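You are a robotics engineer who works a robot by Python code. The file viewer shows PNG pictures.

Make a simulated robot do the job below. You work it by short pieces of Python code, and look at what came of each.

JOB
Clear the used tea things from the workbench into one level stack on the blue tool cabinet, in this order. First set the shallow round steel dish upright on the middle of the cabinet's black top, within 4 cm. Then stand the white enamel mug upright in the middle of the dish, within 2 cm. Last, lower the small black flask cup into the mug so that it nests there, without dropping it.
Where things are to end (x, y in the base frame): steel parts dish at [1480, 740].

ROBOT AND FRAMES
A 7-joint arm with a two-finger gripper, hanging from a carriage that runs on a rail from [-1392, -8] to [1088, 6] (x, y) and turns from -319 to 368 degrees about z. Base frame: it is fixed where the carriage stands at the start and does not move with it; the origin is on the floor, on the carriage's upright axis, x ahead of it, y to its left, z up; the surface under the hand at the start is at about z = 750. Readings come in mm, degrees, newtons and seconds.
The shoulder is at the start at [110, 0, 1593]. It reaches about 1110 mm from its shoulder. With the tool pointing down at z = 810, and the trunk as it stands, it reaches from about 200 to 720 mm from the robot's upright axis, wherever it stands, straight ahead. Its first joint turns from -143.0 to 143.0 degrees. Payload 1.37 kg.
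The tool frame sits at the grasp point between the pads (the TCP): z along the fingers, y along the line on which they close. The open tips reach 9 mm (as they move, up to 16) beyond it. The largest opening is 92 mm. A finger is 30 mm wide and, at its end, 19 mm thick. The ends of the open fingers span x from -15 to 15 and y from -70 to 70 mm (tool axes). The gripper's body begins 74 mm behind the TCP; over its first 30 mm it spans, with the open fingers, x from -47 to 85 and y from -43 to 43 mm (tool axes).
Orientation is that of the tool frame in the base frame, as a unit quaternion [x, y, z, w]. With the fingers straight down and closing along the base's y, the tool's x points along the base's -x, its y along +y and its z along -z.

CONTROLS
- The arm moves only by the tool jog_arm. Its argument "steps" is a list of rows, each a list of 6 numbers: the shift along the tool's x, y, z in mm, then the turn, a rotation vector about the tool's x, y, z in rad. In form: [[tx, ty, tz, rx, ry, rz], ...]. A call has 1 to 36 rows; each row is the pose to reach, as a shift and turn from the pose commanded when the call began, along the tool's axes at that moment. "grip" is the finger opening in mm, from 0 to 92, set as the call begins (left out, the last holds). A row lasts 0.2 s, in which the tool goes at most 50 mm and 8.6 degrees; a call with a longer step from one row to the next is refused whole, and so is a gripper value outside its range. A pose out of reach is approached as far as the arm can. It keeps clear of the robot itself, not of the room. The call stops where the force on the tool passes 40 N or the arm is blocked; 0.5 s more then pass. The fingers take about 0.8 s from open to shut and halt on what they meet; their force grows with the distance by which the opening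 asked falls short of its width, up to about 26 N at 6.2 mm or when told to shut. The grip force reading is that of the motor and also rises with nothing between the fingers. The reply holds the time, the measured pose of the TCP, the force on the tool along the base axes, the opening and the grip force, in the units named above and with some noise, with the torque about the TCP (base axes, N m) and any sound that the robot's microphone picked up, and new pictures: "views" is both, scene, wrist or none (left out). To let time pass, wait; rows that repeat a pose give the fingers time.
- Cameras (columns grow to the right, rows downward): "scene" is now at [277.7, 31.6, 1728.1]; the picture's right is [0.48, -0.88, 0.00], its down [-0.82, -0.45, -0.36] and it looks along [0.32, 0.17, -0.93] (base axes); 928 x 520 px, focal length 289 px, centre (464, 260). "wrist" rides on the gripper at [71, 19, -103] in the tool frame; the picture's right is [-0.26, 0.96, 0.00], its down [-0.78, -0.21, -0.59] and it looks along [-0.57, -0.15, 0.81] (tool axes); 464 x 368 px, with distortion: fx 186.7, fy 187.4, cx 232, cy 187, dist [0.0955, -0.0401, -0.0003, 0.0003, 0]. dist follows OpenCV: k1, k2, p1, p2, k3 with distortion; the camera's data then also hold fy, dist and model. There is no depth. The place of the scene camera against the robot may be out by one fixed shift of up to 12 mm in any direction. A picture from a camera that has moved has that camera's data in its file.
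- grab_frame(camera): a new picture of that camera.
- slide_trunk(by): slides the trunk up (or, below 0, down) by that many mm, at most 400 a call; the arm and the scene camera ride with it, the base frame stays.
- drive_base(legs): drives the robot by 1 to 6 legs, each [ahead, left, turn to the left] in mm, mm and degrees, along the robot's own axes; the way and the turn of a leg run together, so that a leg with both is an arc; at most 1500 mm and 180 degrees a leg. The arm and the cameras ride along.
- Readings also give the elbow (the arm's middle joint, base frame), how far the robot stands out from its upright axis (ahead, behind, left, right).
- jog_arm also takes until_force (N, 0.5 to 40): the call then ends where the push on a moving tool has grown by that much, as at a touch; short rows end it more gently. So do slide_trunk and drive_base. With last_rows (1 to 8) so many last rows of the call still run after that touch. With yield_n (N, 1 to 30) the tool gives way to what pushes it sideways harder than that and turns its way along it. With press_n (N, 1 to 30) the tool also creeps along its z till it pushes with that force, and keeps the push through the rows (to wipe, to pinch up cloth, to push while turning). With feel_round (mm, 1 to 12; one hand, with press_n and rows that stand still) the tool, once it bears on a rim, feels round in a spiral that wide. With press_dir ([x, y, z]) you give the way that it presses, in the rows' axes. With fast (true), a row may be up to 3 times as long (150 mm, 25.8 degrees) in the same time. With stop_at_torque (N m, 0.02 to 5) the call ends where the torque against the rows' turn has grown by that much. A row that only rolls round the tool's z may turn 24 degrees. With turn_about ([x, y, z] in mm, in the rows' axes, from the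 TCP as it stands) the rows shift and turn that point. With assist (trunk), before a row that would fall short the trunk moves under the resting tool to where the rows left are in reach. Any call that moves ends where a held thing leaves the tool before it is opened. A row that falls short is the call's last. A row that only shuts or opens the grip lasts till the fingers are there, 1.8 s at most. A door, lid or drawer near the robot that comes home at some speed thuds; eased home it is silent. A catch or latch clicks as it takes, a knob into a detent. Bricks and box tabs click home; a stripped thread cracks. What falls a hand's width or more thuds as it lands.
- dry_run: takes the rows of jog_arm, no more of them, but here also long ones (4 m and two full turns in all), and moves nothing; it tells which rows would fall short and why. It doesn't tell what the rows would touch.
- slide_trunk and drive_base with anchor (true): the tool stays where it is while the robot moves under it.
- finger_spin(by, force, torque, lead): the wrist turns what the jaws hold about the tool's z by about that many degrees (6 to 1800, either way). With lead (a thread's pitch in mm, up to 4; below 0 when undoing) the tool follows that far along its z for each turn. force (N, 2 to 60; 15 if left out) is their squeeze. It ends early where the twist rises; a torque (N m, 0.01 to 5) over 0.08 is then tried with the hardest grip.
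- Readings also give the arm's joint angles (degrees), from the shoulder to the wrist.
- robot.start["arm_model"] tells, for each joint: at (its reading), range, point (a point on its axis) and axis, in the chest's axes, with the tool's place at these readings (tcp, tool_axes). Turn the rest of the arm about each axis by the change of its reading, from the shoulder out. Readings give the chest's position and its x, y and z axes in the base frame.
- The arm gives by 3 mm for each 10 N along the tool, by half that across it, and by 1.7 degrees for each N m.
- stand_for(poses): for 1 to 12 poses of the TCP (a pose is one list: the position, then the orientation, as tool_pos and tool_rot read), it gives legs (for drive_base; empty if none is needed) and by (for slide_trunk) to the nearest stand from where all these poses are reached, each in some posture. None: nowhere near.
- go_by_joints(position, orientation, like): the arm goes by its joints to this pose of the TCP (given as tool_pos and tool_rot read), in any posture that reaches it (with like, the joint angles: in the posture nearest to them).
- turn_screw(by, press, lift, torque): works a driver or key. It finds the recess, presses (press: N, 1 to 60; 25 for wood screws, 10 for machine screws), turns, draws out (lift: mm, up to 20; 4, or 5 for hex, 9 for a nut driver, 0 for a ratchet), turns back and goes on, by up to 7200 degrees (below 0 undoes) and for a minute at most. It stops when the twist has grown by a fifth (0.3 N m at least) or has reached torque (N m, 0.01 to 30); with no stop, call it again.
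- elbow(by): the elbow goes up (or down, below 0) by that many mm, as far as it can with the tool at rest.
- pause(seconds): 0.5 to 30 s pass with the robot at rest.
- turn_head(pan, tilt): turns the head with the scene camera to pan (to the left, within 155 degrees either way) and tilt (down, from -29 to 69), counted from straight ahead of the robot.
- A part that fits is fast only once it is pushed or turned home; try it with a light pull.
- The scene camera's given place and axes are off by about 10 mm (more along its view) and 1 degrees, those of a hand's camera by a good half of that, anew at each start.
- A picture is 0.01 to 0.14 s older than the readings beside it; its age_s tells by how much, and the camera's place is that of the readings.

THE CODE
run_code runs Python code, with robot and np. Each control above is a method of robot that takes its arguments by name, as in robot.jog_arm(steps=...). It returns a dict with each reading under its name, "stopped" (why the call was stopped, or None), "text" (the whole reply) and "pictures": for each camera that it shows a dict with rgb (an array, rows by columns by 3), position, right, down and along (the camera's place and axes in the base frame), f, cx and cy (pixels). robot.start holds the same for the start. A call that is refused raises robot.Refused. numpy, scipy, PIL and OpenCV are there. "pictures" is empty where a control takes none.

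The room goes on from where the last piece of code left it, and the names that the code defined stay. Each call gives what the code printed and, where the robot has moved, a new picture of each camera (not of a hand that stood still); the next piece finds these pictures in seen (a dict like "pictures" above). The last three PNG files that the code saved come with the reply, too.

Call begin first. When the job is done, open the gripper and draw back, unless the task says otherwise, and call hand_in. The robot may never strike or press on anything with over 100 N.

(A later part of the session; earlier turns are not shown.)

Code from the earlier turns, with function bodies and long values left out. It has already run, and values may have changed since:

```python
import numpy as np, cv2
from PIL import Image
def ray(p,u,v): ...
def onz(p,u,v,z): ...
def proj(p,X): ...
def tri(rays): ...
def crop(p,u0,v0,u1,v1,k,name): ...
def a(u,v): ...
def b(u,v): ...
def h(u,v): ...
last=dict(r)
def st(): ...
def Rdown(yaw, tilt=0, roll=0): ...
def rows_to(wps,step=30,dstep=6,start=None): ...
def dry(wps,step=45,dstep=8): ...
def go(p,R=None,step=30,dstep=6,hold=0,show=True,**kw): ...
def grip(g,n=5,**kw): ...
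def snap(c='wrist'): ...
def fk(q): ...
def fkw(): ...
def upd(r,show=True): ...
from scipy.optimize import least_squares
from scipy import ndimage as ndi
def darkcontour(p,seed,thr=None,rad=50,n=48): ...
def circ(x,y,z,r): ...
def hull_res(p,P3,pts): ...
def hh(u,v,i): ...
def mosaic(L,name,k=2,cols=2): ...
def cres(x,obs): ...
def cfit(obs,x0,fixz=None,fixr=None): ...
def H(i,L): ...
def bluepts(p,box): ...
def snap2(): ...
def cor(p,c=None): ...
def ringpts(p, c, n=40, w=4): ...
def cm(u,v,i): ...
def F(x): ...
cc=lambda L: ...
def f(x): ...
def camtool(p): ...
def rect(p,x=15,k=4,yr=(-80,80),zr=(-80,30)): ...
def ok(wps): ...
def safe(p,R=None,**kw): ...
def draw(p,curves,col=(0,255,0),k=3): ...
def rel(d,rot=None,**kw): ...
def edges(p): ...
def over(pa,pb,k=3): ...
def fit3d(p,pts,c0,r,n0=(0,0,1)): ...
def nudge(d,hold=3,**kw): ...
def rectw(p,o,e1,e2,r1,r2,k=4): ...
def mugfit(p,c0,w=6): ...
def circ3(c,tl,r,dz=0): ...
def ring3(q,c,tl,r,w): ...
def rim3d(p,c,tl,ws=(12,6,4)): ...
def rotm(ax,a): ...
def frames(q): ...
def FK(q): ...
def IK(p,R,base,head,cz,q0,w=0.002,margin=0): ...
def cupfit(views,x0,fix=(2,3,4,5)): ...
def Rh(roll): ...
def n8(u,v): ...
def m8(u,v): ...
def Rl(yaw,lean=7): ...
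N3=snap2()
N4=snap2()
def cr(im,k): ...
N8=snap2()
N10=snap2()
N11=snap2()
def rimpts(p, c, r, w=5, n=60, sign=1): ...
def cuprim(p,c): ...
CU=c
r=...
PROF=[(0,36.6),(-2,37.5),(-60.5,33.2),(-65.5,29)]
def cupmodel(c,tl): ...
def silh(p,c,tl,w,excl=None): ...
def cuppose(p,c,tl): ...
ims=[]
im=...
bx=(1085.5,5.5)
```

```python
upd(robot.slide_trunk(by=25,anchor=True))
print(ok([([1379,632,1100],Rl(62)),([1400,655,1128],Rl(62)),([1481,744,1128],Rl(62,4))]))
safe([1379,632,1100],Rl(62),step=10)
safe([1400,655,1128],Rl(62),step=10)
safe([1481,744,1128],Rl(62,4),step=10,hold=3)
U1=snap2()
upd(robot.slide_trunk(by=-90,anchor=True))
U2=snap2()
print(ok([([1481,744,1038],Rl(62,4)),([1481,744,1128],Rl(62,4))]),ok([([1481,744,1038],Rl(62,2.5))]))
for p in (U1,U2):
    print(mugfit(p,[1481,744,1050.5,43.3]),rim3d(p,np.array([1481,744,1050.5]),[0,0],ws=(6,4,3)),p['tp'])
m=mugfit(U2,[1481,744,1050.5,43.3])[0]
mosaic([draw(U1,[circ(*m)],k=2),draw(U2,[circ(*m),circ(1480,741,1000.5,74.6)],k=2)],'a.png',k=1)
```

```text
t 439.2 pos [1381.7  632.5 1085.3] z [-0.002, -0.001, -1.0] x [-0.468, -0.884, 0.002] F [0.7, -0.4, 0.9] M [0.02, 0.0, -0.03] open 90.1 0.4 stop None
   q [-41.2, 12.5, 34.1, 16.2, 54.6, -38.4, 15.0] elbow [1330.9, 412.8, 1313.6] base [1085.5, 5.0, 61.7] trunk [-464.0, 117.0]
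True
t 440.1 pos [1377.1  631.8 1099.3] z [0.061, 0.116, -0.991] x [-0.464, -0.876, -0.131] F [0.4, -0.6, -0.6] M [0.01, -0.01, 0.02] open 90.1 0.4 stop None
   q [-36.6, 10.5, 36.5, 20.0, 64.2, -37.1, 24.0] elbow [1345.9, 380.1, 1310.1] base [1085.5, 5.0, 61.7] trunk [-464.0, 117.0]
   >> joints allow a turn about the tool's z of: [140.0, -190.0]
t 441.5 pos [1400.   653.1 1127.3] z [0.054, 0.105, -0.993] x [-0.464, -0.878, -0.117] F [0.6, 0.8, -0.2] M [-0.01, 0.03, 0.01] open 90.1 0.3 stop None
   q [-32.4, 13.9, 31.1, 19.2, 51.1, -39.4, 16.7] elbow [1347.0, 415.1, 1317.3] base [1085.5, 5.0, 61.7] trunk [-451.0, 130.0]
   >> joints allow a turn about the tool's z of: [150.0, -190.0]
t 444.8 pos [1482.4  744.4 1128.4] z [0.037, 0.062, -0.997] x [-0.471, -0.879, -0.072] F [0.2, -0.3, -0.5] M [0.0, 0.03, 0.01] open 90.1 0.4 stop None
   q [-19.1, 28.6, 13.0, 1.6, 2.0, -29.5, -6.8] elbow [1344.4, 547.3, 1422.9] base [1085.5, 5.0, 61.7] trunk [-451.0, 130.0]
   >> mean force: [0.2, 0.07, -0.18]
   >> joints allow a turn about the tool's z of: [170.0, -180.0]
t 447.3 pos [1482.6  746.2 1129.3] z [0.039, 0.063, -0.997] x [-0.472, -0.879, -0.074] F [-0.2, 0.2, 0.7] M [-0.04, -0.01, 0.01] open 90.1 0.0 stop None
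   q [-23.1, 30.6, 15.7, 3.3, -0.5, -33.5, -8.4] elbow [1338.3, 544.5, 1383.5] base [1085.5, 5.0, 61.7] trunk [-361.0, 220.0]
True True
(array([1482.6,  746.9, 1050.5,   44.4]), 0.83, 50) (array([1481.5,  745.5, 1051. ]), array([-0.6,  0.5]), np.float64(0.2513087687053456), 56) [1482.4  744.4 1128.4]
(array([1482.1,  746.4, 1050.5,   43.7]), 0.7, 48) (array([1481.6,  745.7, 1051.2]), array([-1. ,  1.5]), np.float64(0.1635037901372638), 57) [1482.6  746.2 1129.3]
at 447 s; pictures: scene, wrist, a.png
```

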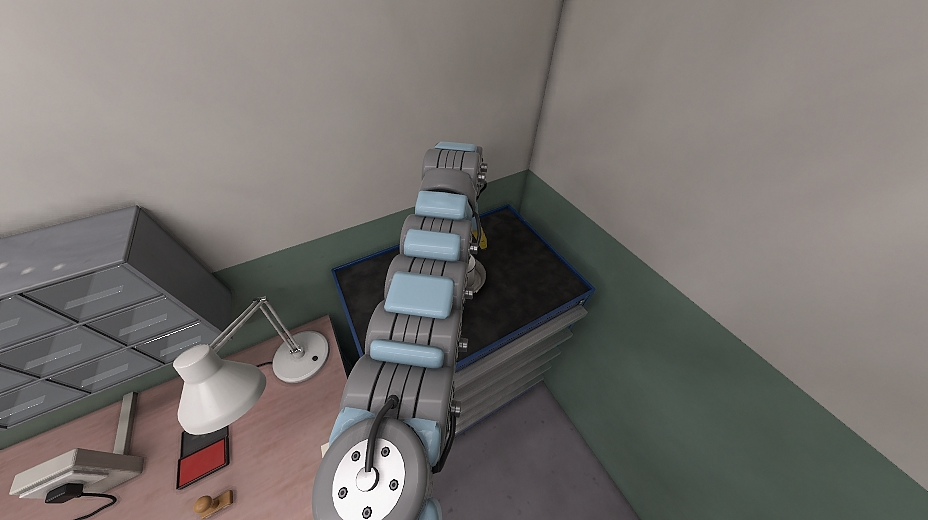

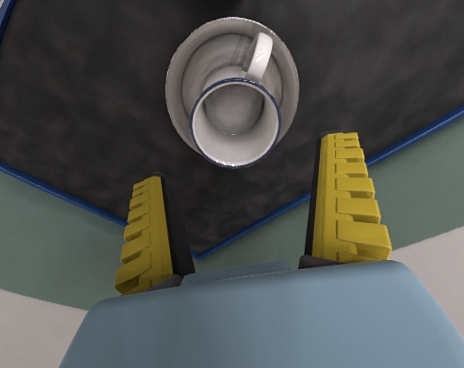

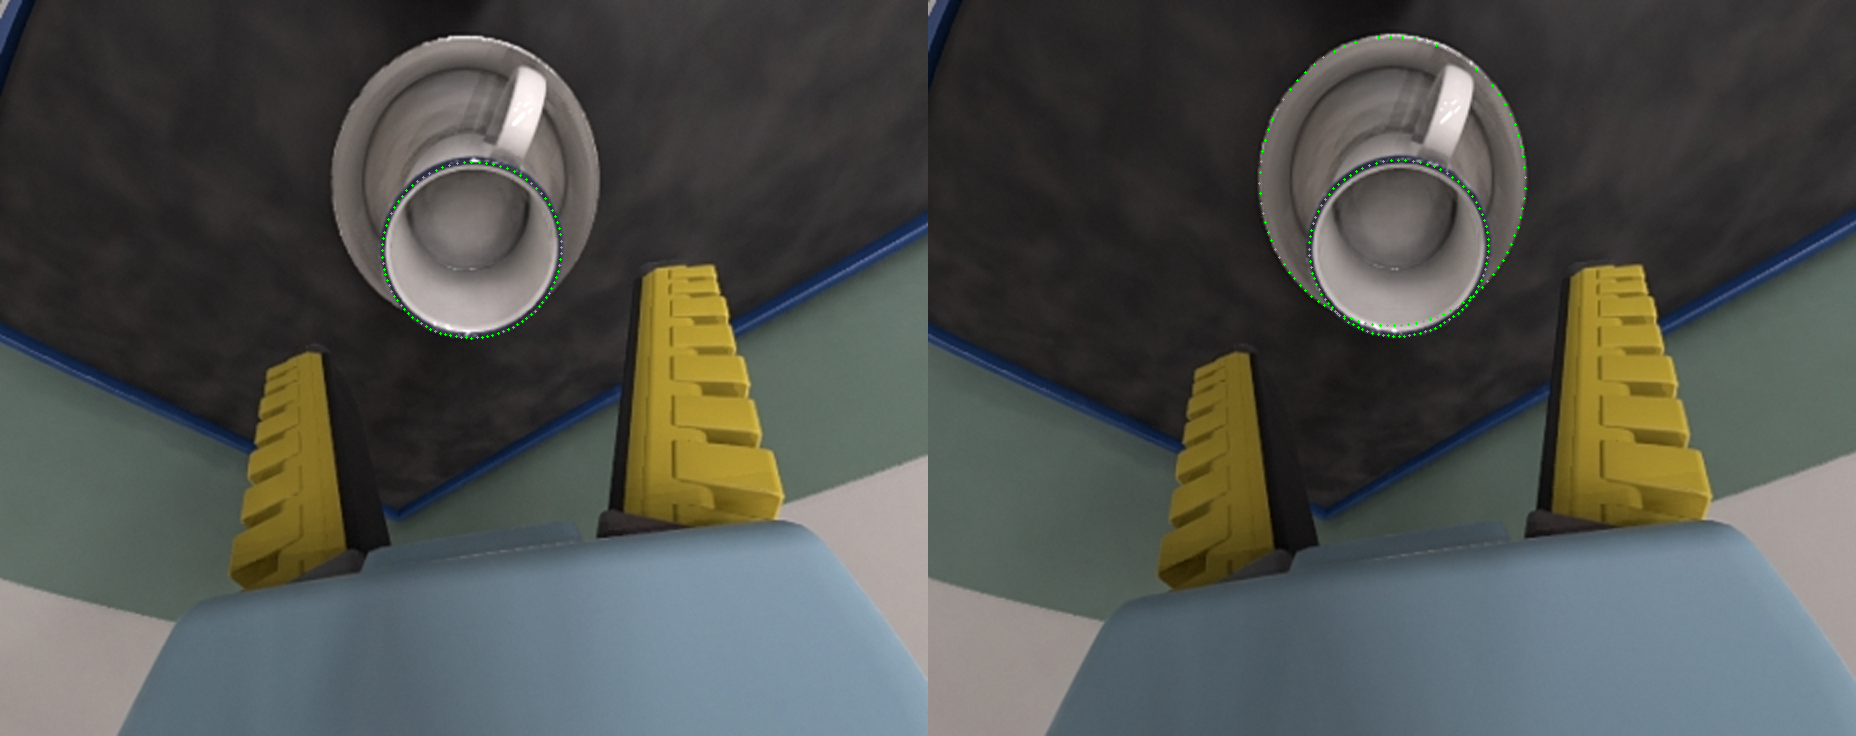

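```python
safe([1481.6,745.6,1120],Rl(62,4),step=5,grip=0,hold=4)
for z in (1095,1070,1046):
    safe([1481.6,745.6,z],Rl(62,4),step=3,until_force=3,hold=2)
    p=snap2();print('   mug',rim3d(p,np.array([1481.6,745.6,1051]),[0,0],ws=(5,4,3)))
U3=p
safe([1481.6,745.6,1120],Rl(62,4),step=6)
safe([1440,700,1120],Rl(62,7),step=8)
upd(robot.slide_trunk(by=90,anchor=True))
safe([1400,655,1110],Rl(62,8),step=10)
safe([1379,632,1075],Rl(62,8),step=8,grip=60,hold=4)
U4=snap2()
im=cv2.resize(U4['rgb'][60:210,165:315],None,fx=7,fy=7,interpolation=cv2.INTER_CUBIC).astype(float)
Image.fromarray(np.clip(255*(im/150)**0.8,0,255).astype(np.uint8)).save('b.png')
mosaic([draw(U3,[circ(1481.6,745.6,1051,43.4)],k=2),draw(U4,[circ(1378.5,632.2,1025.5,37.3),circ(1378.5,632.2,1025.5,30.2)],k=2)],'a.png',k=1)
```

```text
t 448.6 pos [1481.8  745.2 1119. ] z [0.028, 0.059, -0.998] x [-0.472, -0.879, -0.065] F [-0.2, -0.8, -0.3] M [-0.01, 0.0, 0.0] open 0.1 17.1 stop None
   q [-23.2, 31.9, 15.8, 1.3, -2.2, -32.2, -8.8] elbow [1339.9, 548.4, 1390.8] base [1085.5, 5.0, 61.7] trunk [-361.0, 220.0]
   >> mean force: [0.08, 0.24, -0.31]
   >> joints allow a turn about the tool's z of: [180.0, -180.0]
t 451.1 pos [1482.8  745.9 1095.5] z [0.03, 0.067, -0.997] x [-0.463, -0.883, -0.073] F [1.5, 0.8, 0.3] M [0.02, 0.0, -0.03] open 0.1 16.6 stop None
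   q [-23.6, 31.3, 16.2, 1.0, -1.2, -31.1, -9.3] elbow [1339.6, 547.7, 1373.4] base [1085.5, 5.0, 61.7] trunk [-350.0, 231.0]
   >> mean force: [-0.12, 0.38, -0.11]
   >> joints allow a turn about the tool's z of: [180.0, -180.0]
   mug (array([1481.3,  744.7, 1050.6]), array([-1.9,  1.6]), np.float64(0.22109644179965982), 51)
t 453.4 pos [1480.3  744.6 1071.9] z [0.036, 0.061, -0.998] x [-0.472, -0.879, -0.071] F [-0.8, -0.3, -0.7] M [-0.01, 0.01, -0.04] open 0.1 16.6 stop None
   q [-23.4, 30.7, 15.9, 0.7, -0.7, -30.1, -8.4] elbow [1336.2, 550.4, 1359.3] base [1085.5, 5.0, 61.7] trunk [-350.0, 231.0]
   >> mean force: [0.31, -0.1, -0.02]
   >> joints allow a turn about the tool's z of: [180.0, -180.0]
   mug (array([1481.7,  747. , 1049.4]), array([ 0.2, -0.2]), np.float64(0.21926934375669366), 52)
t 455.8 pos [1481.1  746.  1045. ] z [0.038, 0.058, -0.998] x [-0.463, -0.884, -0.069] F [0.5, 0.0, -0.5] M [0.0, 0.0, 0.02] open 0.1 16.9 stop None
   q [-21.1, 30.0, 14.3, 0.4, 0.3, -29.1, -8.0] elbow [1341.6, 548.2, 1339.9] base [1085.5, 5.0, 61.7] trunk [-350.0, 231.0]
   >> mean force: [-0.37, 0.13, -0.03]
   >> joints allow a turn about the tool's z of: [180.0, -170.0]
   mug (array([1480.6,  746.8, 1050.4]), array([-0. , -0.2]), np.float64(0.44320631440213093), 50)
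t 458.9 pos [1482.9  745.2 1118.7] z [0.031, 0.065, -0.997] x [-0.474, -0.878, -0.072] F [-0.3, -0.3, 0.2] M [0.02, 0.01, 0.03] open 0.1 16.6 stop None
   q [-23.7, 31.7, 16.2, 1.6, -1.8, -32.2, -8.9] elbow [1338.3, 548.5, 1386.3] base [1085.5, 5.0, 61.7] trunk [-350.0, 231.0]
   >> joints allow a turn about the tool's z of: [180.0, -180.0]
t 460.8 pos [1439.5  699.  1120.1] z [0.056, 0.104, -0.993] x [-0.462, -0.879, -0.118] F [-0.2, 0.1, -1.2] M [0.01, -0.02, -0.01] open 0.1 16.9 stop None
   q [-54.2, 32.2, 35.0, 3.2, -4.2, -32.9, -17.3] elbow [1263.1, 510.3, 1370.7] base [1085.5, 5.0, 61.7] trunk [-350.0, 231.0]
   >> joints allow a turn about the tool's z of: [190.0, -160.0]
t 462.9 pos [1439.   700.3 1119.9] z [0.054, 0.1, -0.994] x [-0.463, -0.879, -0.114] F [0.1, -0.3, 0.6] M [-0.02, -0.01, 0.0] open 0.1 16.3 stop None
   q [-52.9, 31.4, 34.6, -0.6, -2.1, -27.6, -16.8] elbow [1271.2, 514.8, 1422.4] base [1085.5, 5.0, 61.7] trunk [-420.0, 161.0]
t 466.7 pos [1399.9  654.7 1109.4] z [0.071, 0.122, -0.99] x [-0.462, -0.876, -0.141] F [0.7, -0.5, 0.6] M [0.0, 0.0, -0.03] open 0.1 16.1 stop None
   q [-45.9, 37.8, 36.6, -13.6, -30.7, -13.0, -4.0] elbow [1302.6, 492.9, 1527.8] base [1085.5, 5.0, 61.7] trunk [-524.0, 57.0]
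   >> joints allow a turn about the tool's z of: [0.0, 0.0]
would fall short: row 1, 2 (row 1: joint 2, 3 at its end (1 is at the shoulder); short by 23.0 mm and 1.0 degrees; another posture of the arm reaches the last pose; with assist the robot looks for a place from which the rows are in reach)
Traceback (most recent call last):
  File "code67", line 11, in <module>
    safe([1379,632,1075],Rl(62,8),step=8,grip=60,hold=4)
    ~~~~^^^^^^^^^^^^^^^^^^^^^^^^^^^^^^^^^^^^^^^^^^^^^^^^
  File "code18", line 10, in safe
    assert ok([(p,R)]),'out of reach'
           ~~^^^^^^^^^
AssertionError: out of reach
at 467 s; pictures: scene, wrist
```

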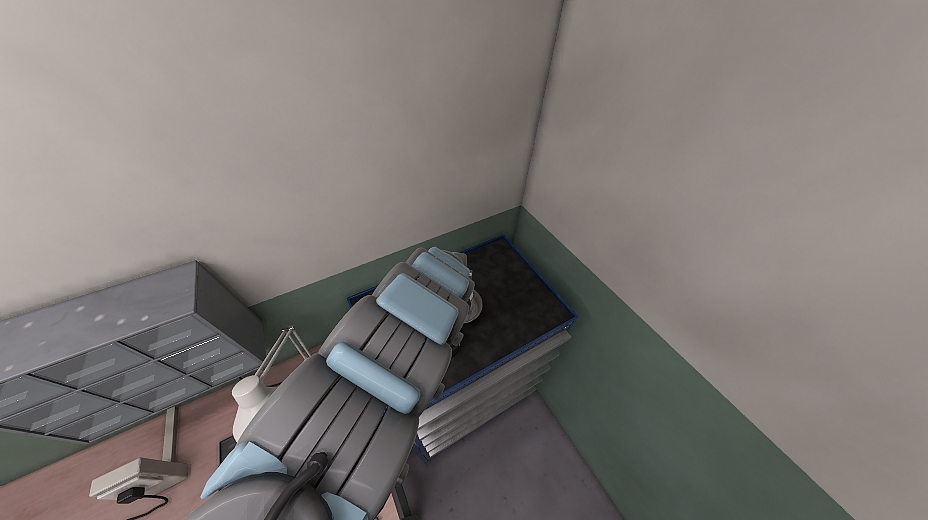

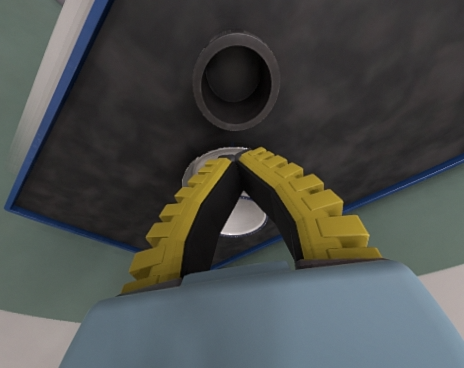

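```python
upd(robot.slide_trunk(by=45))
r=upd(robot.elbow(by=-150))
print(last['chest position'])
cz=last['chest position'][2]
for q0_ in ([0,12,0,15,0,-30,0],[-30,12,25,15,40,-32,10]):
    print(IK(st()[0],st()[1],bx,61.7,cz,np.array(q0_,float)))
```

```text
t 467.8 pos [1400.6  655.1 1153.8] z [0.069, 0.121, -0.99] x [-0.462, -0.876, -0.139] F [-0.6, -0.2, 0.4] M [0.01, 0.0, -0.03] open 0.1 16.8 stop None
   q [-46.0, 37.8, 36.6, -13.5, -30.7, -13.1, -4.2] elbow [1303.0, 492.7, 1573.4] base [1085.5, 5.0, 61.7] trunk [-569.0, 12.0]
t 468.3 pos [1400.8  655.2 1154.2] z [0.069, 0.121, -0.99] x [-0.462, -0.876, -0.139] F [0.5, 0.1, 0.6] M [0.0, 0.02, -0.01] open 0.1 16.9 stop None
   q [-46.0, 37.8, 36.6, -13.5, -30.7, -13.2, -4.2] elbow [1303.0, 492.7, 1573.4] base [1085.5, 5.0, 61.7] trunk [-569.0, 12.0]
   >> out of reach, approached as far as the arm can: row 1
[1084.3, 6.4, 1649.7]
(array([  6.4,  12.6, -10.7,  21.8, -20. , -39. ,  -5.2]), np.float64(0.00012591028818949093), np.float64(9.354936881943848e-06))
(array([-29.6,  12. ,  25.5,  18.7,  41.6, -36. ,  15.1]), np.float64(8.413529855100708e-06), np.float64(1.1072519843382875e-06))
at 468 s; pictures: scene, wrist
```

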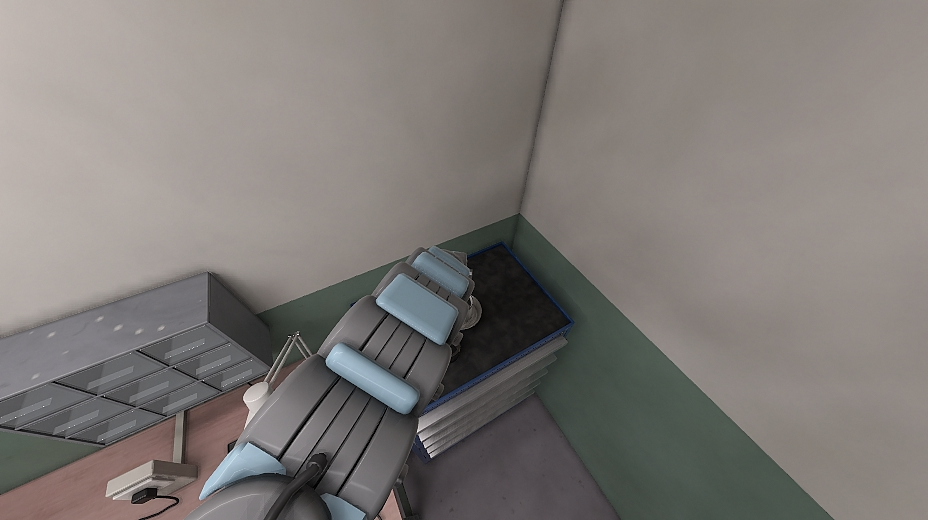

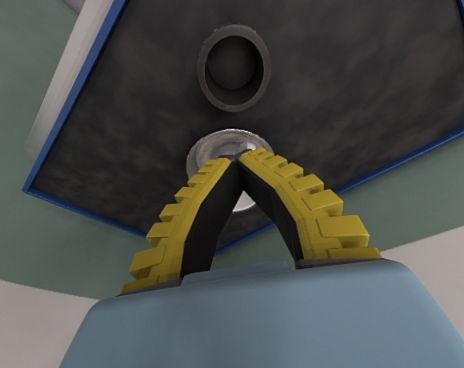

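```python
def world(P):
    return np.array(P)@np.array(last['chest axes'])+np.array(last['chest position'])
qa=np.array(last['joint angles']);qb=IK([1400,655,1160],Rl(62,8),bx,61.7,cz,np.array([-29.6,12,25.5,18.7,41.6,-36,15.1]))[0]
path=np.array([world(FK(qa+(qb-qa)*t)[2]) for t in np.linspace(0,1,11)])
print(path[:,-1]);print('links min',path.reshape(-1,3).min(0),'max',path.reshape(-1,3).max(0))
if path[:,-1,2].min()>1095:
    try: upd(robot.go_by_joints(position=[1400,655,1160],orientation=Rl(62,8).as_quat().tolist(),like=qb.tolist()))
    except robot.Refused as e: print('refused',e)
```

```text
[[1402.5  652.3 1153.4]
 [1481.9  629.7 1161.4]
 [1543.7  616.5 1178.3]
 [1587.5  614.3 1198.6]
 [1613.1  622.4 1217.8]
 [1619.8  638.4 1231.7]
 [1607.4  657.9 1237. ]
 [1576.5  675.4 1231.5]
 [1528.8  684.6 1215.3]
 [1467.7  679.7 1190.1]
 [1397.8  656.4 1160. ]]
links min [1084.3  103.3 1153.4] max [1619.8  684.6 1734.7]
t 473.7 pos [1398.8  655.1 1159.3] z [0.067, 0.124, -0.99] x [-0.46, -0.876, -0.141] F [0.6, 0.5, 0.4] M [-0.02, 0.02, 0.01] open 0.1 17.1 stop None
   q [-28.8, 11.8, 25.5, 19.2, 42.4, -36.2, 15.8] elbow [1336.3, 403.1, 1373.2] base [1085.5, 5.0, 61.7] trunk [-569.0, 12.0]
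at 474 s; pictures: scene, wrist
```

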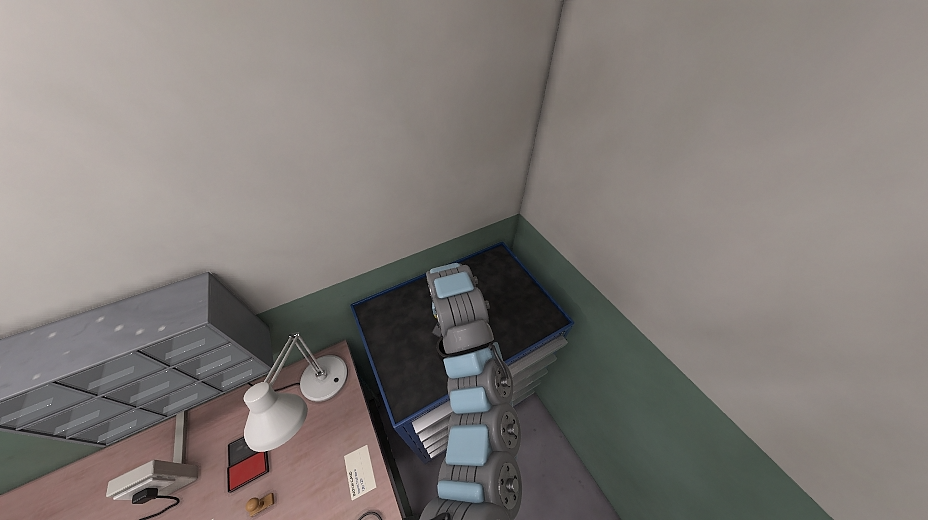

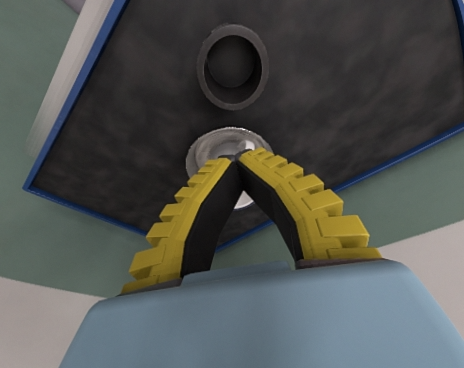

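```python
safe([1379,632,1135],Rl(62,8),step=8)
upd(robot.slide_trunk(by=-65))
safe([1378.5,632,1072],Rl(62,8),step=8,grip=60,hold=4)
U4=snap2()
im=cv2.resize(U4['rgb'][60:210,165:315],None,fx=7,fy=7,interpolation=cv2.INTER_CUBIC).astype(float)
Image.fromarray(np.clip(255*(im/130)**0.9,0,255).astype(np.uint8)).save('b.png')
def innerfit(p,c):
    c=list(c[:3])+[30.2]
    for w in (5,3):
        q=cor(p);g=p['rgb'].astype(float).mean(2);P=proj(q,circ(*c[:3],30.2));cen=P.mean(0);out=[]
        for p_ in P:
            d=(p_-cen)/np.linalg.norm(p_-cen);ss=np.arange(-w,w+.01,.25);U=p_[None]+ss[:,None]*d
            val=ndi.gaussian_filter1d(ndi.map_coordinates(g,[U[:,1],U[:,0]],order=1),2,order=1);i=np.argmax(val)
            if 2<i<len(ss)-3 and val[i]>0.5: out.append(U[i])
        c,e=cfit([(q,out)],c,fixz=c[2])
    return c,e,len(out)
print('ref on bench',innerfit(N11,CU),CU)
c,e,n=innerfit(U4,[1378.5,632.2,1025.5]);print(c,e,n,U4['tp']);CU2=c
mosaic([draw(U4,[circ(*c[:3],37.3),circ(*c)],k=3)],'a.png',k=1,cols=1)
```

```text
t 475.4 pos [1379.2  633.1 1134.9] z [0.065, 0.12, -0.991] x [-0.471, -0.871, -0.137] F [0.0, 0.0, -0.3] M [0.0, -0.04, -0.01] open 0.1 16.5 stop None
   q [-29.0, 9.5, 26.1, 20.5, 46.0, -35.3, 21.0] elbow [1335.2, 378.4, 1360.4] base [1085.5, 5.0, 61.7] trunk [-569.0, 12.0]
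   >> joints allow a turn about the tool's z of: [160.0, -190.0]
t 476.7 pos [1381.   633.  1070.1] z [0.065, 0.12, -0.991] x [-0.471, -0.871, -0.137] F [-0.4, -0.1, -0.3] M [0.03, -0.05, 0.01] open 0.1 16.5 stop None
   q [-29.1, 9.5, 26.2, 20.4, 46.0, -35.2, 20.9] elbow [1336.0, 375.1, 1297.9] base [1085.5, 5.0, 61.7] trunk [-511.0, 70.0]
t 477.8 pos [1377.8  631.4 1072.5] z [0.068, 0.122, -0.99] x [-0.467, -0.873, -0.14] F [-0.5, 0.8, -0.8] M [0.0, 0.03, 0.01] open 61.2 2.1 stop None
   q [-28.7, 9.4, 26.1, 20.7, 46.3, -35.4, 21.3] elbow [1332.5, 375.9, 1293.3] base [1085.5, 5.0, 61.7] trunk [-511.0, 70.0]
   >> mean force: [0.08, -0.09, 0.12]
   >> joints allow a turn about the tool's z of: [160.0, -190.0]
ref on bench (array([786.2, 341.2, 815.5,  30.1]), 0.18, 88) [785.7 341.2 815.5  37.4]
[1377.9  634.8 1025.5   30. ] 0.12 90 [1377.8  631.4 1072.5]
at 478 s; pictures: scene, wrist, b.png, a.png
```

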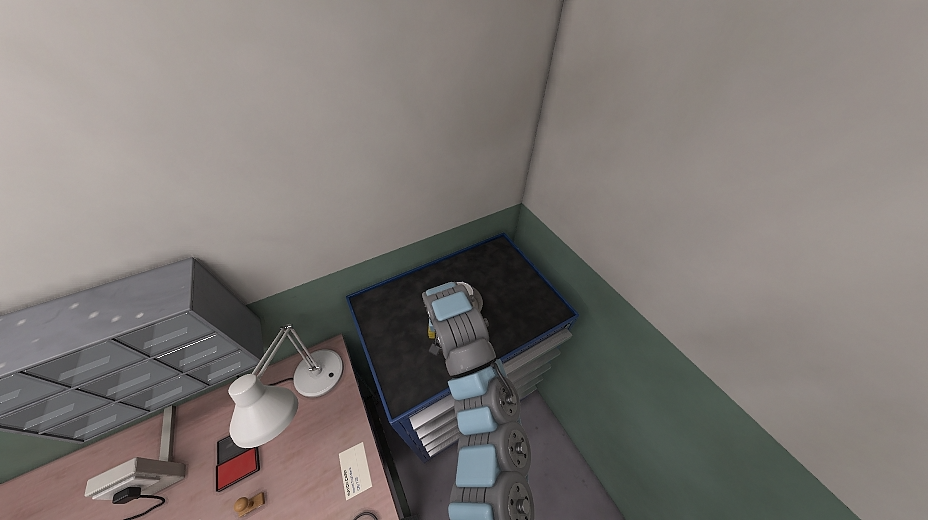

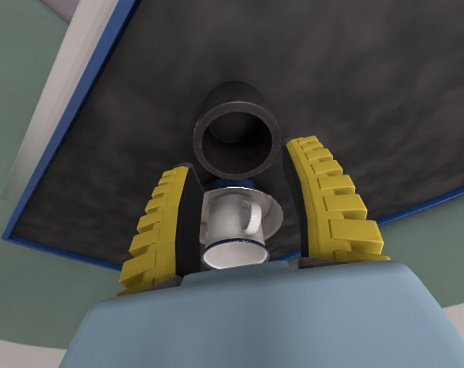

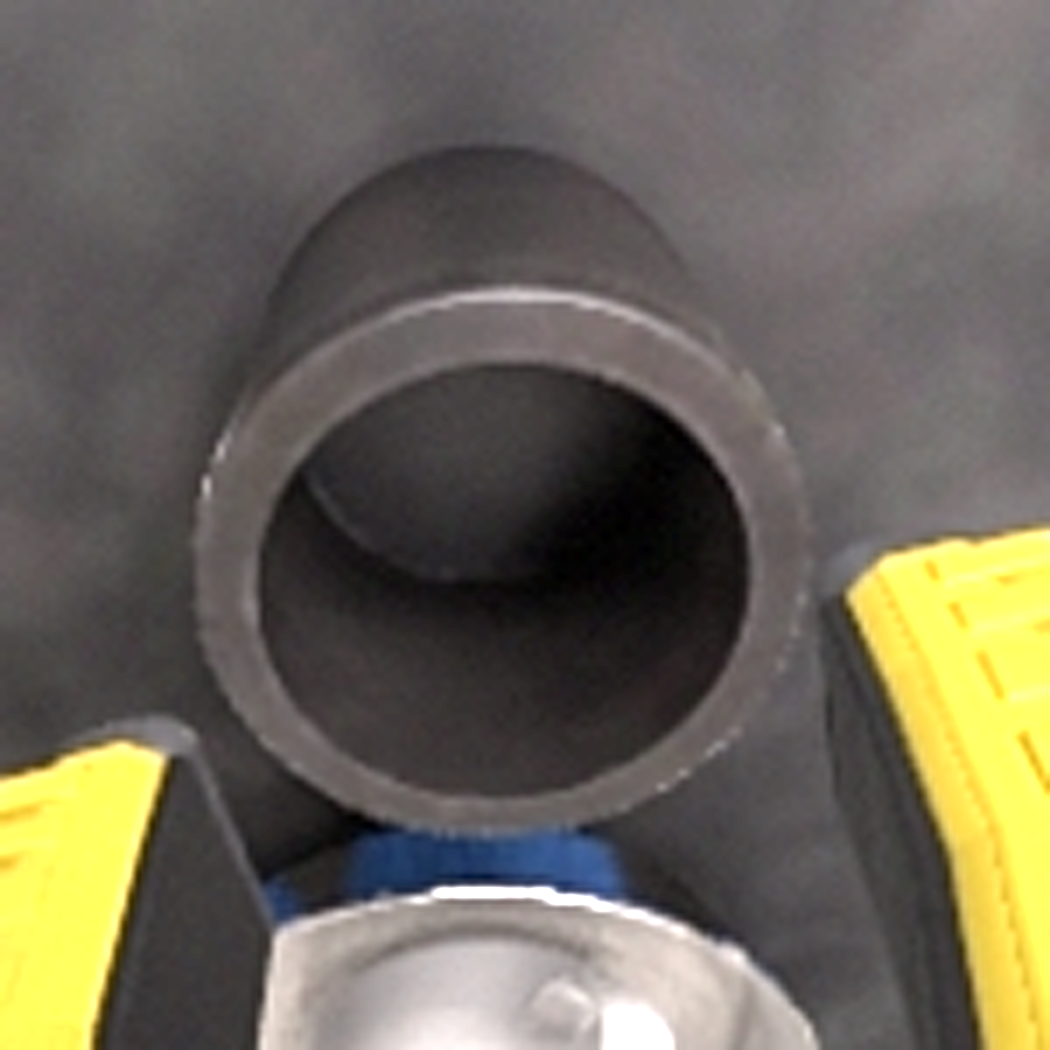

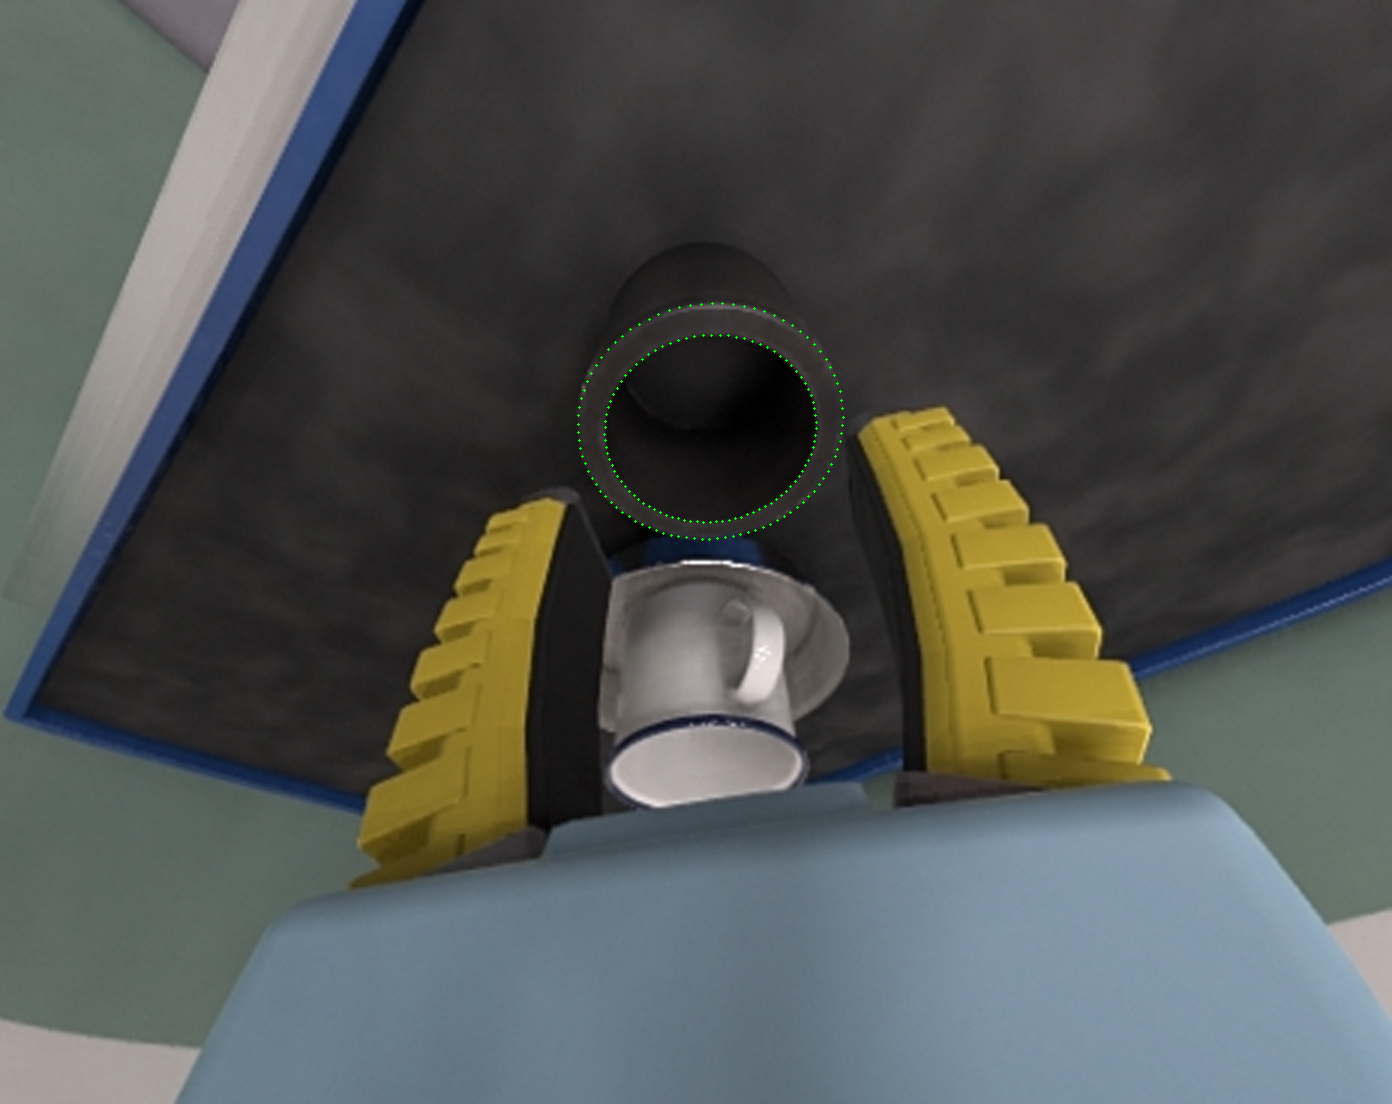

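```python
safe([1377.8,634.2,1052],Rl(62,8),step=5,grip=0,hold=4)
r=safe([1377.8,634.2,1027.3],Rl(62,8),step=2,until_force=2.5,hold=2)
X0_=snap2()
for g in (6,11,16):
    r=upd(robot.jog_arm(steps=[[0]*6]*1,grip=g),show=False);print(g,r['opening'],r['grasp_force'],r['contact_force'],r['tool_pos'])
rel([0,0,12],step=3,hold=3)
X1=snap2()
def bright(p,k=5):
    im=cv2.resize(p['rgb'],None,fx=k,fy=k,interpolation=cv2.INTER_CUBIC).astype(float)
    return cr(np.clip(255*(np.clip(im,0,255)/170)**0.8,0,255).astype(np.uint8),k)
mosaic([bright(X0_),bright(X1),cr(over(N4,X1,5),5),cr(over(X0_,X1,5),5)],'a.png',k=1)
```

```text
t 479.7 pos [1378.   634.4 1050.8] z [0.054, 0.123, -0.991] x [-0.46, -0.878, -0.134] F [-0.3, 0.3, -1.4] M [0.03, -0.03, -0.02] open 0.0 16.0 stop None
   q [-30.0, 9.4, 25.6, 19.5, 44.8, -34.3, 19.0] elbow [1328.4, 378.9, 1286.1] base [1085.5, 5.0, 61.7] trunk [-511.0, 70.0]
   >> mean force: [0.06, 0.21, 0.12]
   >> joints allow a turn about the tool's z of: [160.0, -190.0]
t 482.7 pos [1377.2  634.  1028.7] z [0.074, 0.121, -0.99] x [-0.464, -0.875, -0.142] F [-0.1, 0.6, 1.1] M [0.02, 0.03, 0.01] open 0.0 15.0 stop None
   q [-31.8, 9.0, 25.1, 18.6, 42.4, -33.0, 18.5] elbow [1320.1, 377.4, 1271.3] base [1085.5, 5.0, 61.7] trunk [-511.0, 70.0]
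   >> mean force: [-0.19, 0.23, 0.08]
   >> joints allow a turn about the tool's z of: [160.0, -190.0]
   >> mean force: [-0.25, 0.15, -0.18]
   >> joints allow a turn about the tool's z of: [160.0, -190.0]
6 5.8 0.7 [-0.4, 0.5, 0.2] [1377.2, 634.1, 1028.7]
   >> mean force: [-0.07, -0.03, -0.04]
   >> joints allow a turn about the tool's z of: [160.0, -190.0]
11 8.3 0.0 [0.3, -0.2, -0.7] [1377.2, 634.1, 1028.6]
   >> mean force: [-0.05, 0.06, -0.53]
   >> joints allow a turn about the tool's z of: [160.0, -190.0]
16 10.1 0.1 [0.1, 0.4, -0.8] [1377.2, 634.1, 1028.4]
t 490.6 pos [1377.5  633.7 1038.3] z [0.071, 0.122, -0.99] x [-0.464, -0.875, -0.141] F [0.1, -0.2, 0.1] M [0.01, 0.01, 0.01] open 10.1 0.0 stop None
   q [-31.0, 9.1, 25.2, 19.2, 43.0, -33.6, 19.2] elbow [1326.1, 378.3, 1278.2] base [1085.5, 5.0, 61.7] trunk [-511.0, 70.0]
   >> mean force: [-0.25, 0.04, -0.36]
   >> joints allow a turn about the tool's z of: [180.0, -190.0]
at 491 s; pictures: scene, wrist, a.png
```

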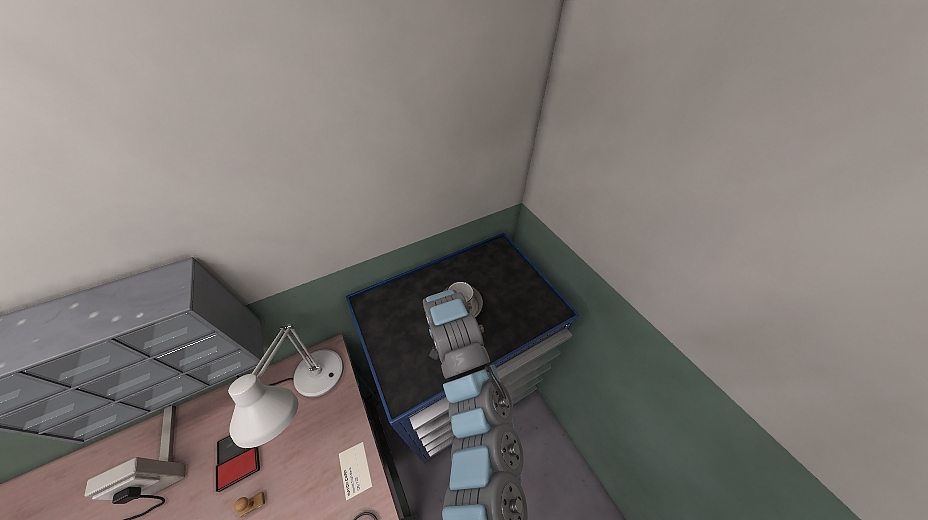

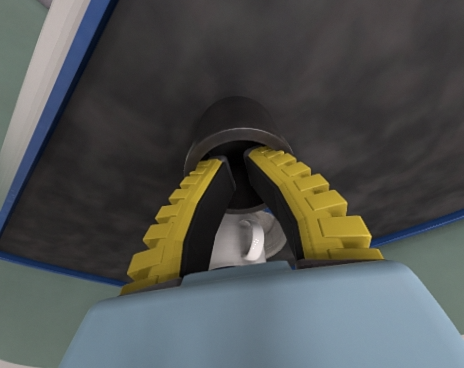

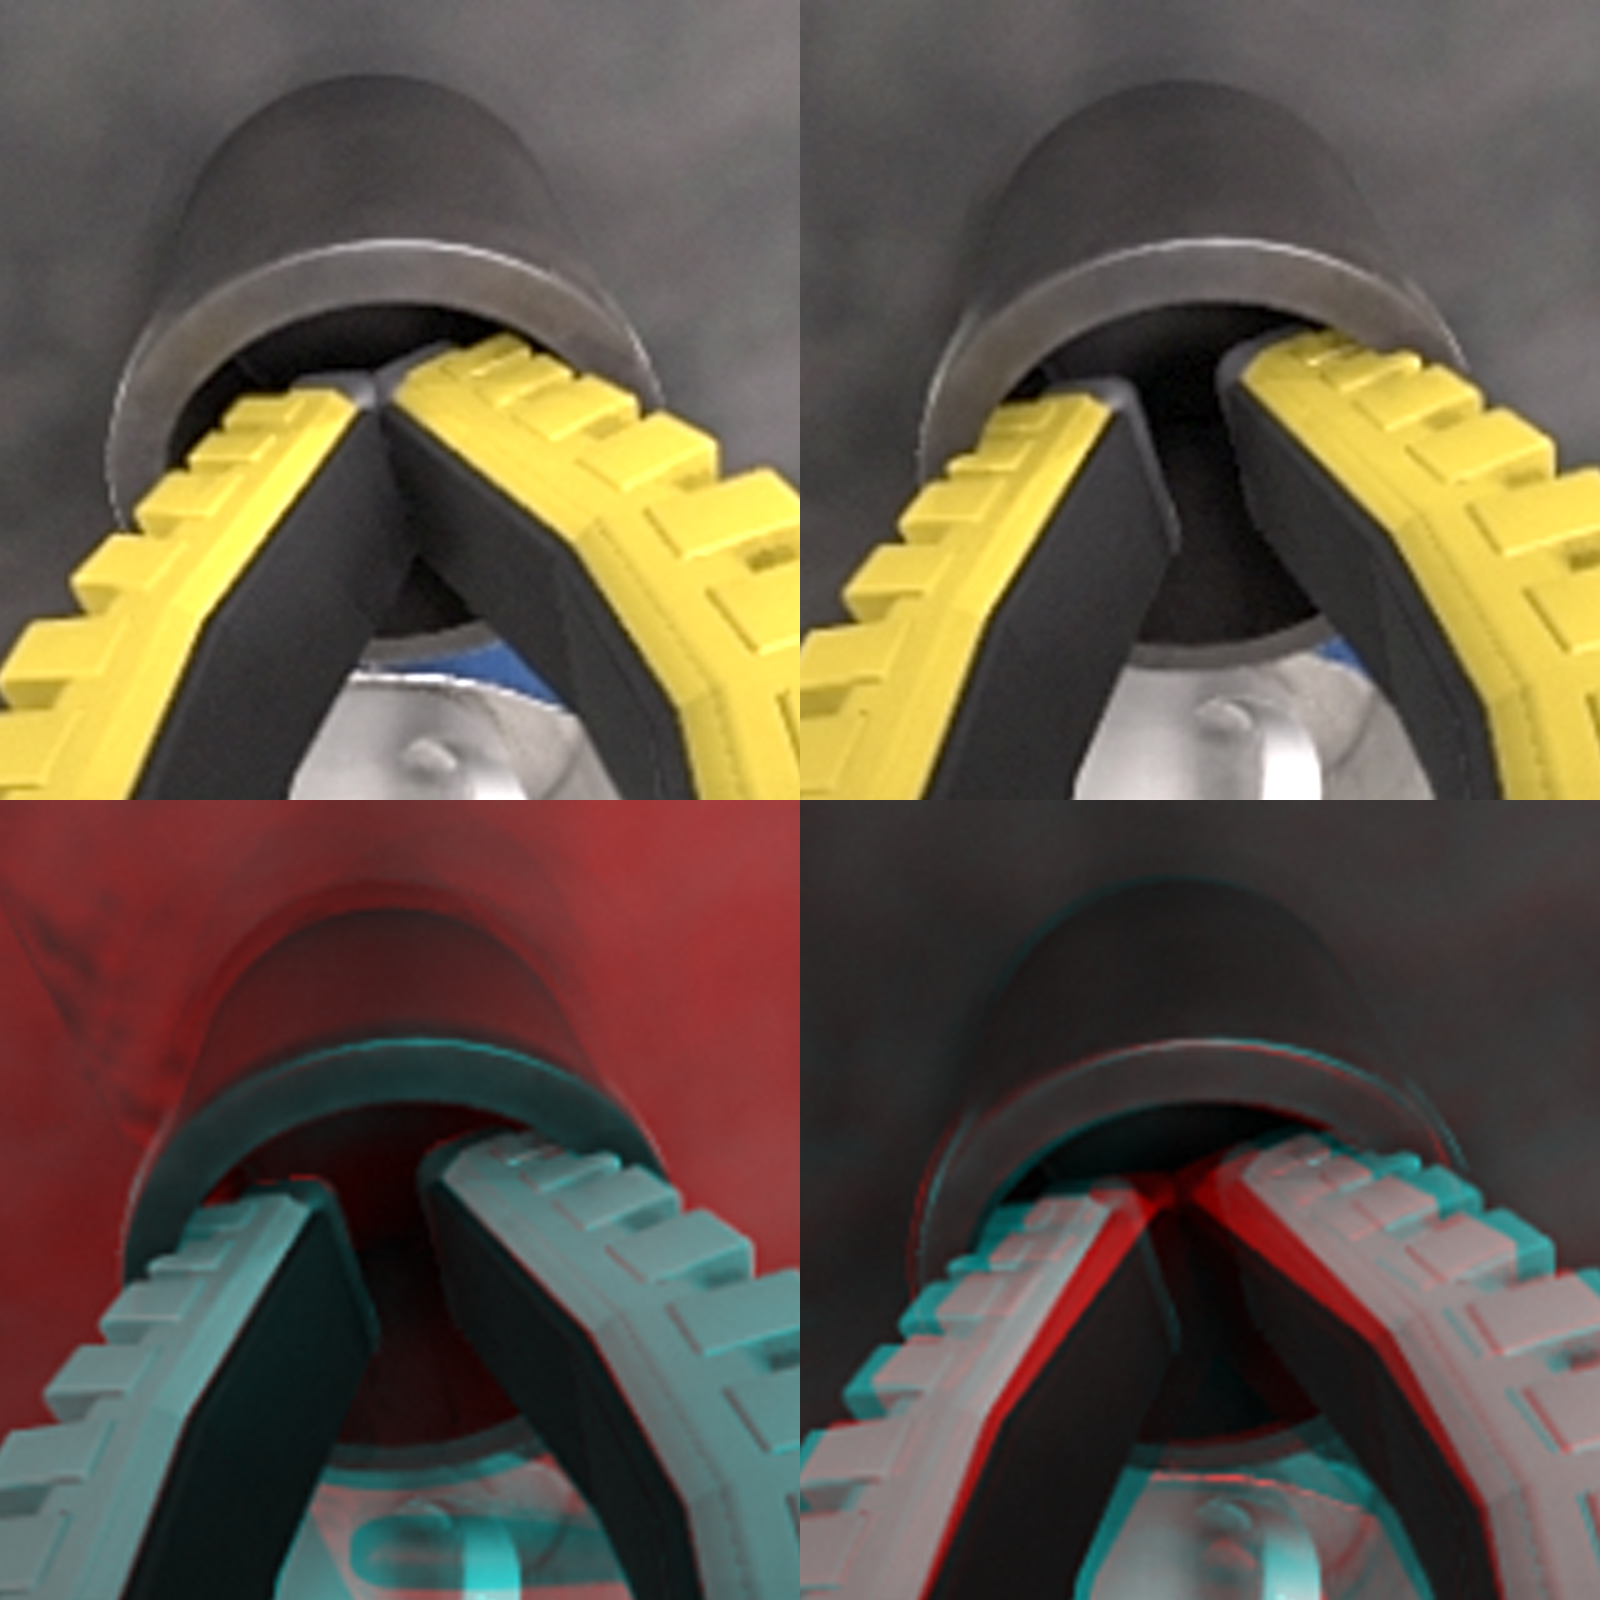

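```python
safe([1380,636,1110],Rl(62,7.5),step=12)
safe([1400,657,1134],Rl(62,7),step=12)
X2=snap2()
safe([1450,712,1134],Rl(62,7),step=12)
upd(robot.slide_trunk(by=-75,anchor=True))
safe([1481,746,1133],Rl(62,7),step=8,hold=2)
upd(robot.slide_trunk(by=-45,anchor=True))
X3=snap2()
print(last['chest position'],ok([([1481,746,1038],Rl(62,7))]))
print('mug',rim3d(X3,np.array([1481.6,745.6,1051]),[0,0],ws=(5,4,3)),X3['tp'])
mosaic([bright(X3),cr(over(X1,X3,5),5),cr(draw(X3,[circ(1481.6,745.6,1051,43.4),circ(1480,741,1000.5,74.6)],k=5),5)],'a.png',k=1)
```

```text
t 492.3 pos [1379.7  636.1 1112.4] z [0.059, 0.122, -0.991] x [-0.465, -0.875, -0.136] F [-0.7, -0.4, -0.5] M [0.0, 0.01, 0.03] open 10.5 0.1 stop None
   q [-30.3, 10.6, 29.6, 20.8, 52.8, -37.0, 22.4] elbow [1344.5, 385.5, 1322.7] base [1085.5, 5.0, 61.7] trunk [-511.0, 70.0]
   >> joints allow a turn about the tool's z of: [150.0, -190.0]
t 493.5 pos [1400.3  656.5 1130.4] z [0.057, 0.107, -0.993] x [-0.464, -0.878, -0.121] F [-0.2, 0.0, -1.4] M [-0.02, -0.01, -0.02] open 10.5 0.1 stop None
   q [-33.4, 12.8, 29.7, 18.3, 47.9, -37.3, 15.7] elbow [1337.4, 413.1, 1343.2] base [1085.5, 5.0, 61.7] trunk [-502.0, 79.0]
   >> joints allow a turn about the tool's z of: [160.0, -180.0]
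t 495.4 pos [1450.3  713.3 1135.5] z [0.057, 0.107, -0.993] x [-0.464, -0.878, -0.121] F [0.6, 0.0, -0.7] M [-0.01, 0.03, -0.01] open 10.5 0.0 stop None
   q [-34.5, 20.3, 24.2, 9.7, 22.8, -33.4, -3.1] elbow [1315.9, 489.5, 1381.1] base [1085.5, 5.0, 61.7] trunk [-502.0, 79.0]
   >> joints allow a turn about the tool's z of: [180.0, -170.0]
t 497.1 pos [1450.1  713.1 1135.9] z [0.057, 0.106, -0.993] x [-0.467, -0.876, -0.121] F [0.2, 0.1, 0.4] M [0.03, 0.01, -0.03] open 10.5 0.0 stop None
   q [-36.1, 21.7, 26.3, 11.2, 22.5, -36.7, -3.3] elbow [1317.0, 492.9, 1349.4] base [1085.5, 5.0, 61.7] trunk [-427.0, 154.0]
t 498.9 pos [1480.9  745.6 1133.9] z [0.06, 0.103, -0.993] x [-0.474, -0.872, -0.119] F [-0.1, 0.1, -0.3] M [0.01, 0.02, 0.01] open 10.5 0.1 stop None
   q [-27.9, 27.6, 19.0, 3.9, 5.3, -31.1, -8.6] elbow [1325.9, 538.0, 1398.2] base [1085.5, 5.0, 61.7] trunk [-427.0, 154.0]
   >> mean force: [0.22, 0.25, -0.76]
   >> joints allow a turn about the tool's z of: [180.0, -170.0]
t 500.4 pos [1480.6  744.9 1134.8] z [0.059, 0.107, -0.992] x [-0.474, -0.872, -0.123] F [-0.2, 0.6, -1.5] M [0.0, 0.02, -0.01] open 10.5 0.1 stop None
   q [-28.5, 28.4, 19.5, 5.1, 4.2, -33.2, -8.9] elbow [1326.4, 536.2, 1379.8] base [1085.5, 5.0, 61.7] trunk [-388.0, 193.0]
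[1084.2, 6.9, 1469.9] True
mug (array([1482.6,  746.2, 1050.5]), array([-0.3,  0.4]), np.float64(0.13968748863682354), 43) [1480.6  744.9 1134.8]
at 500 s; pictures: scene, wrist, a.png
```

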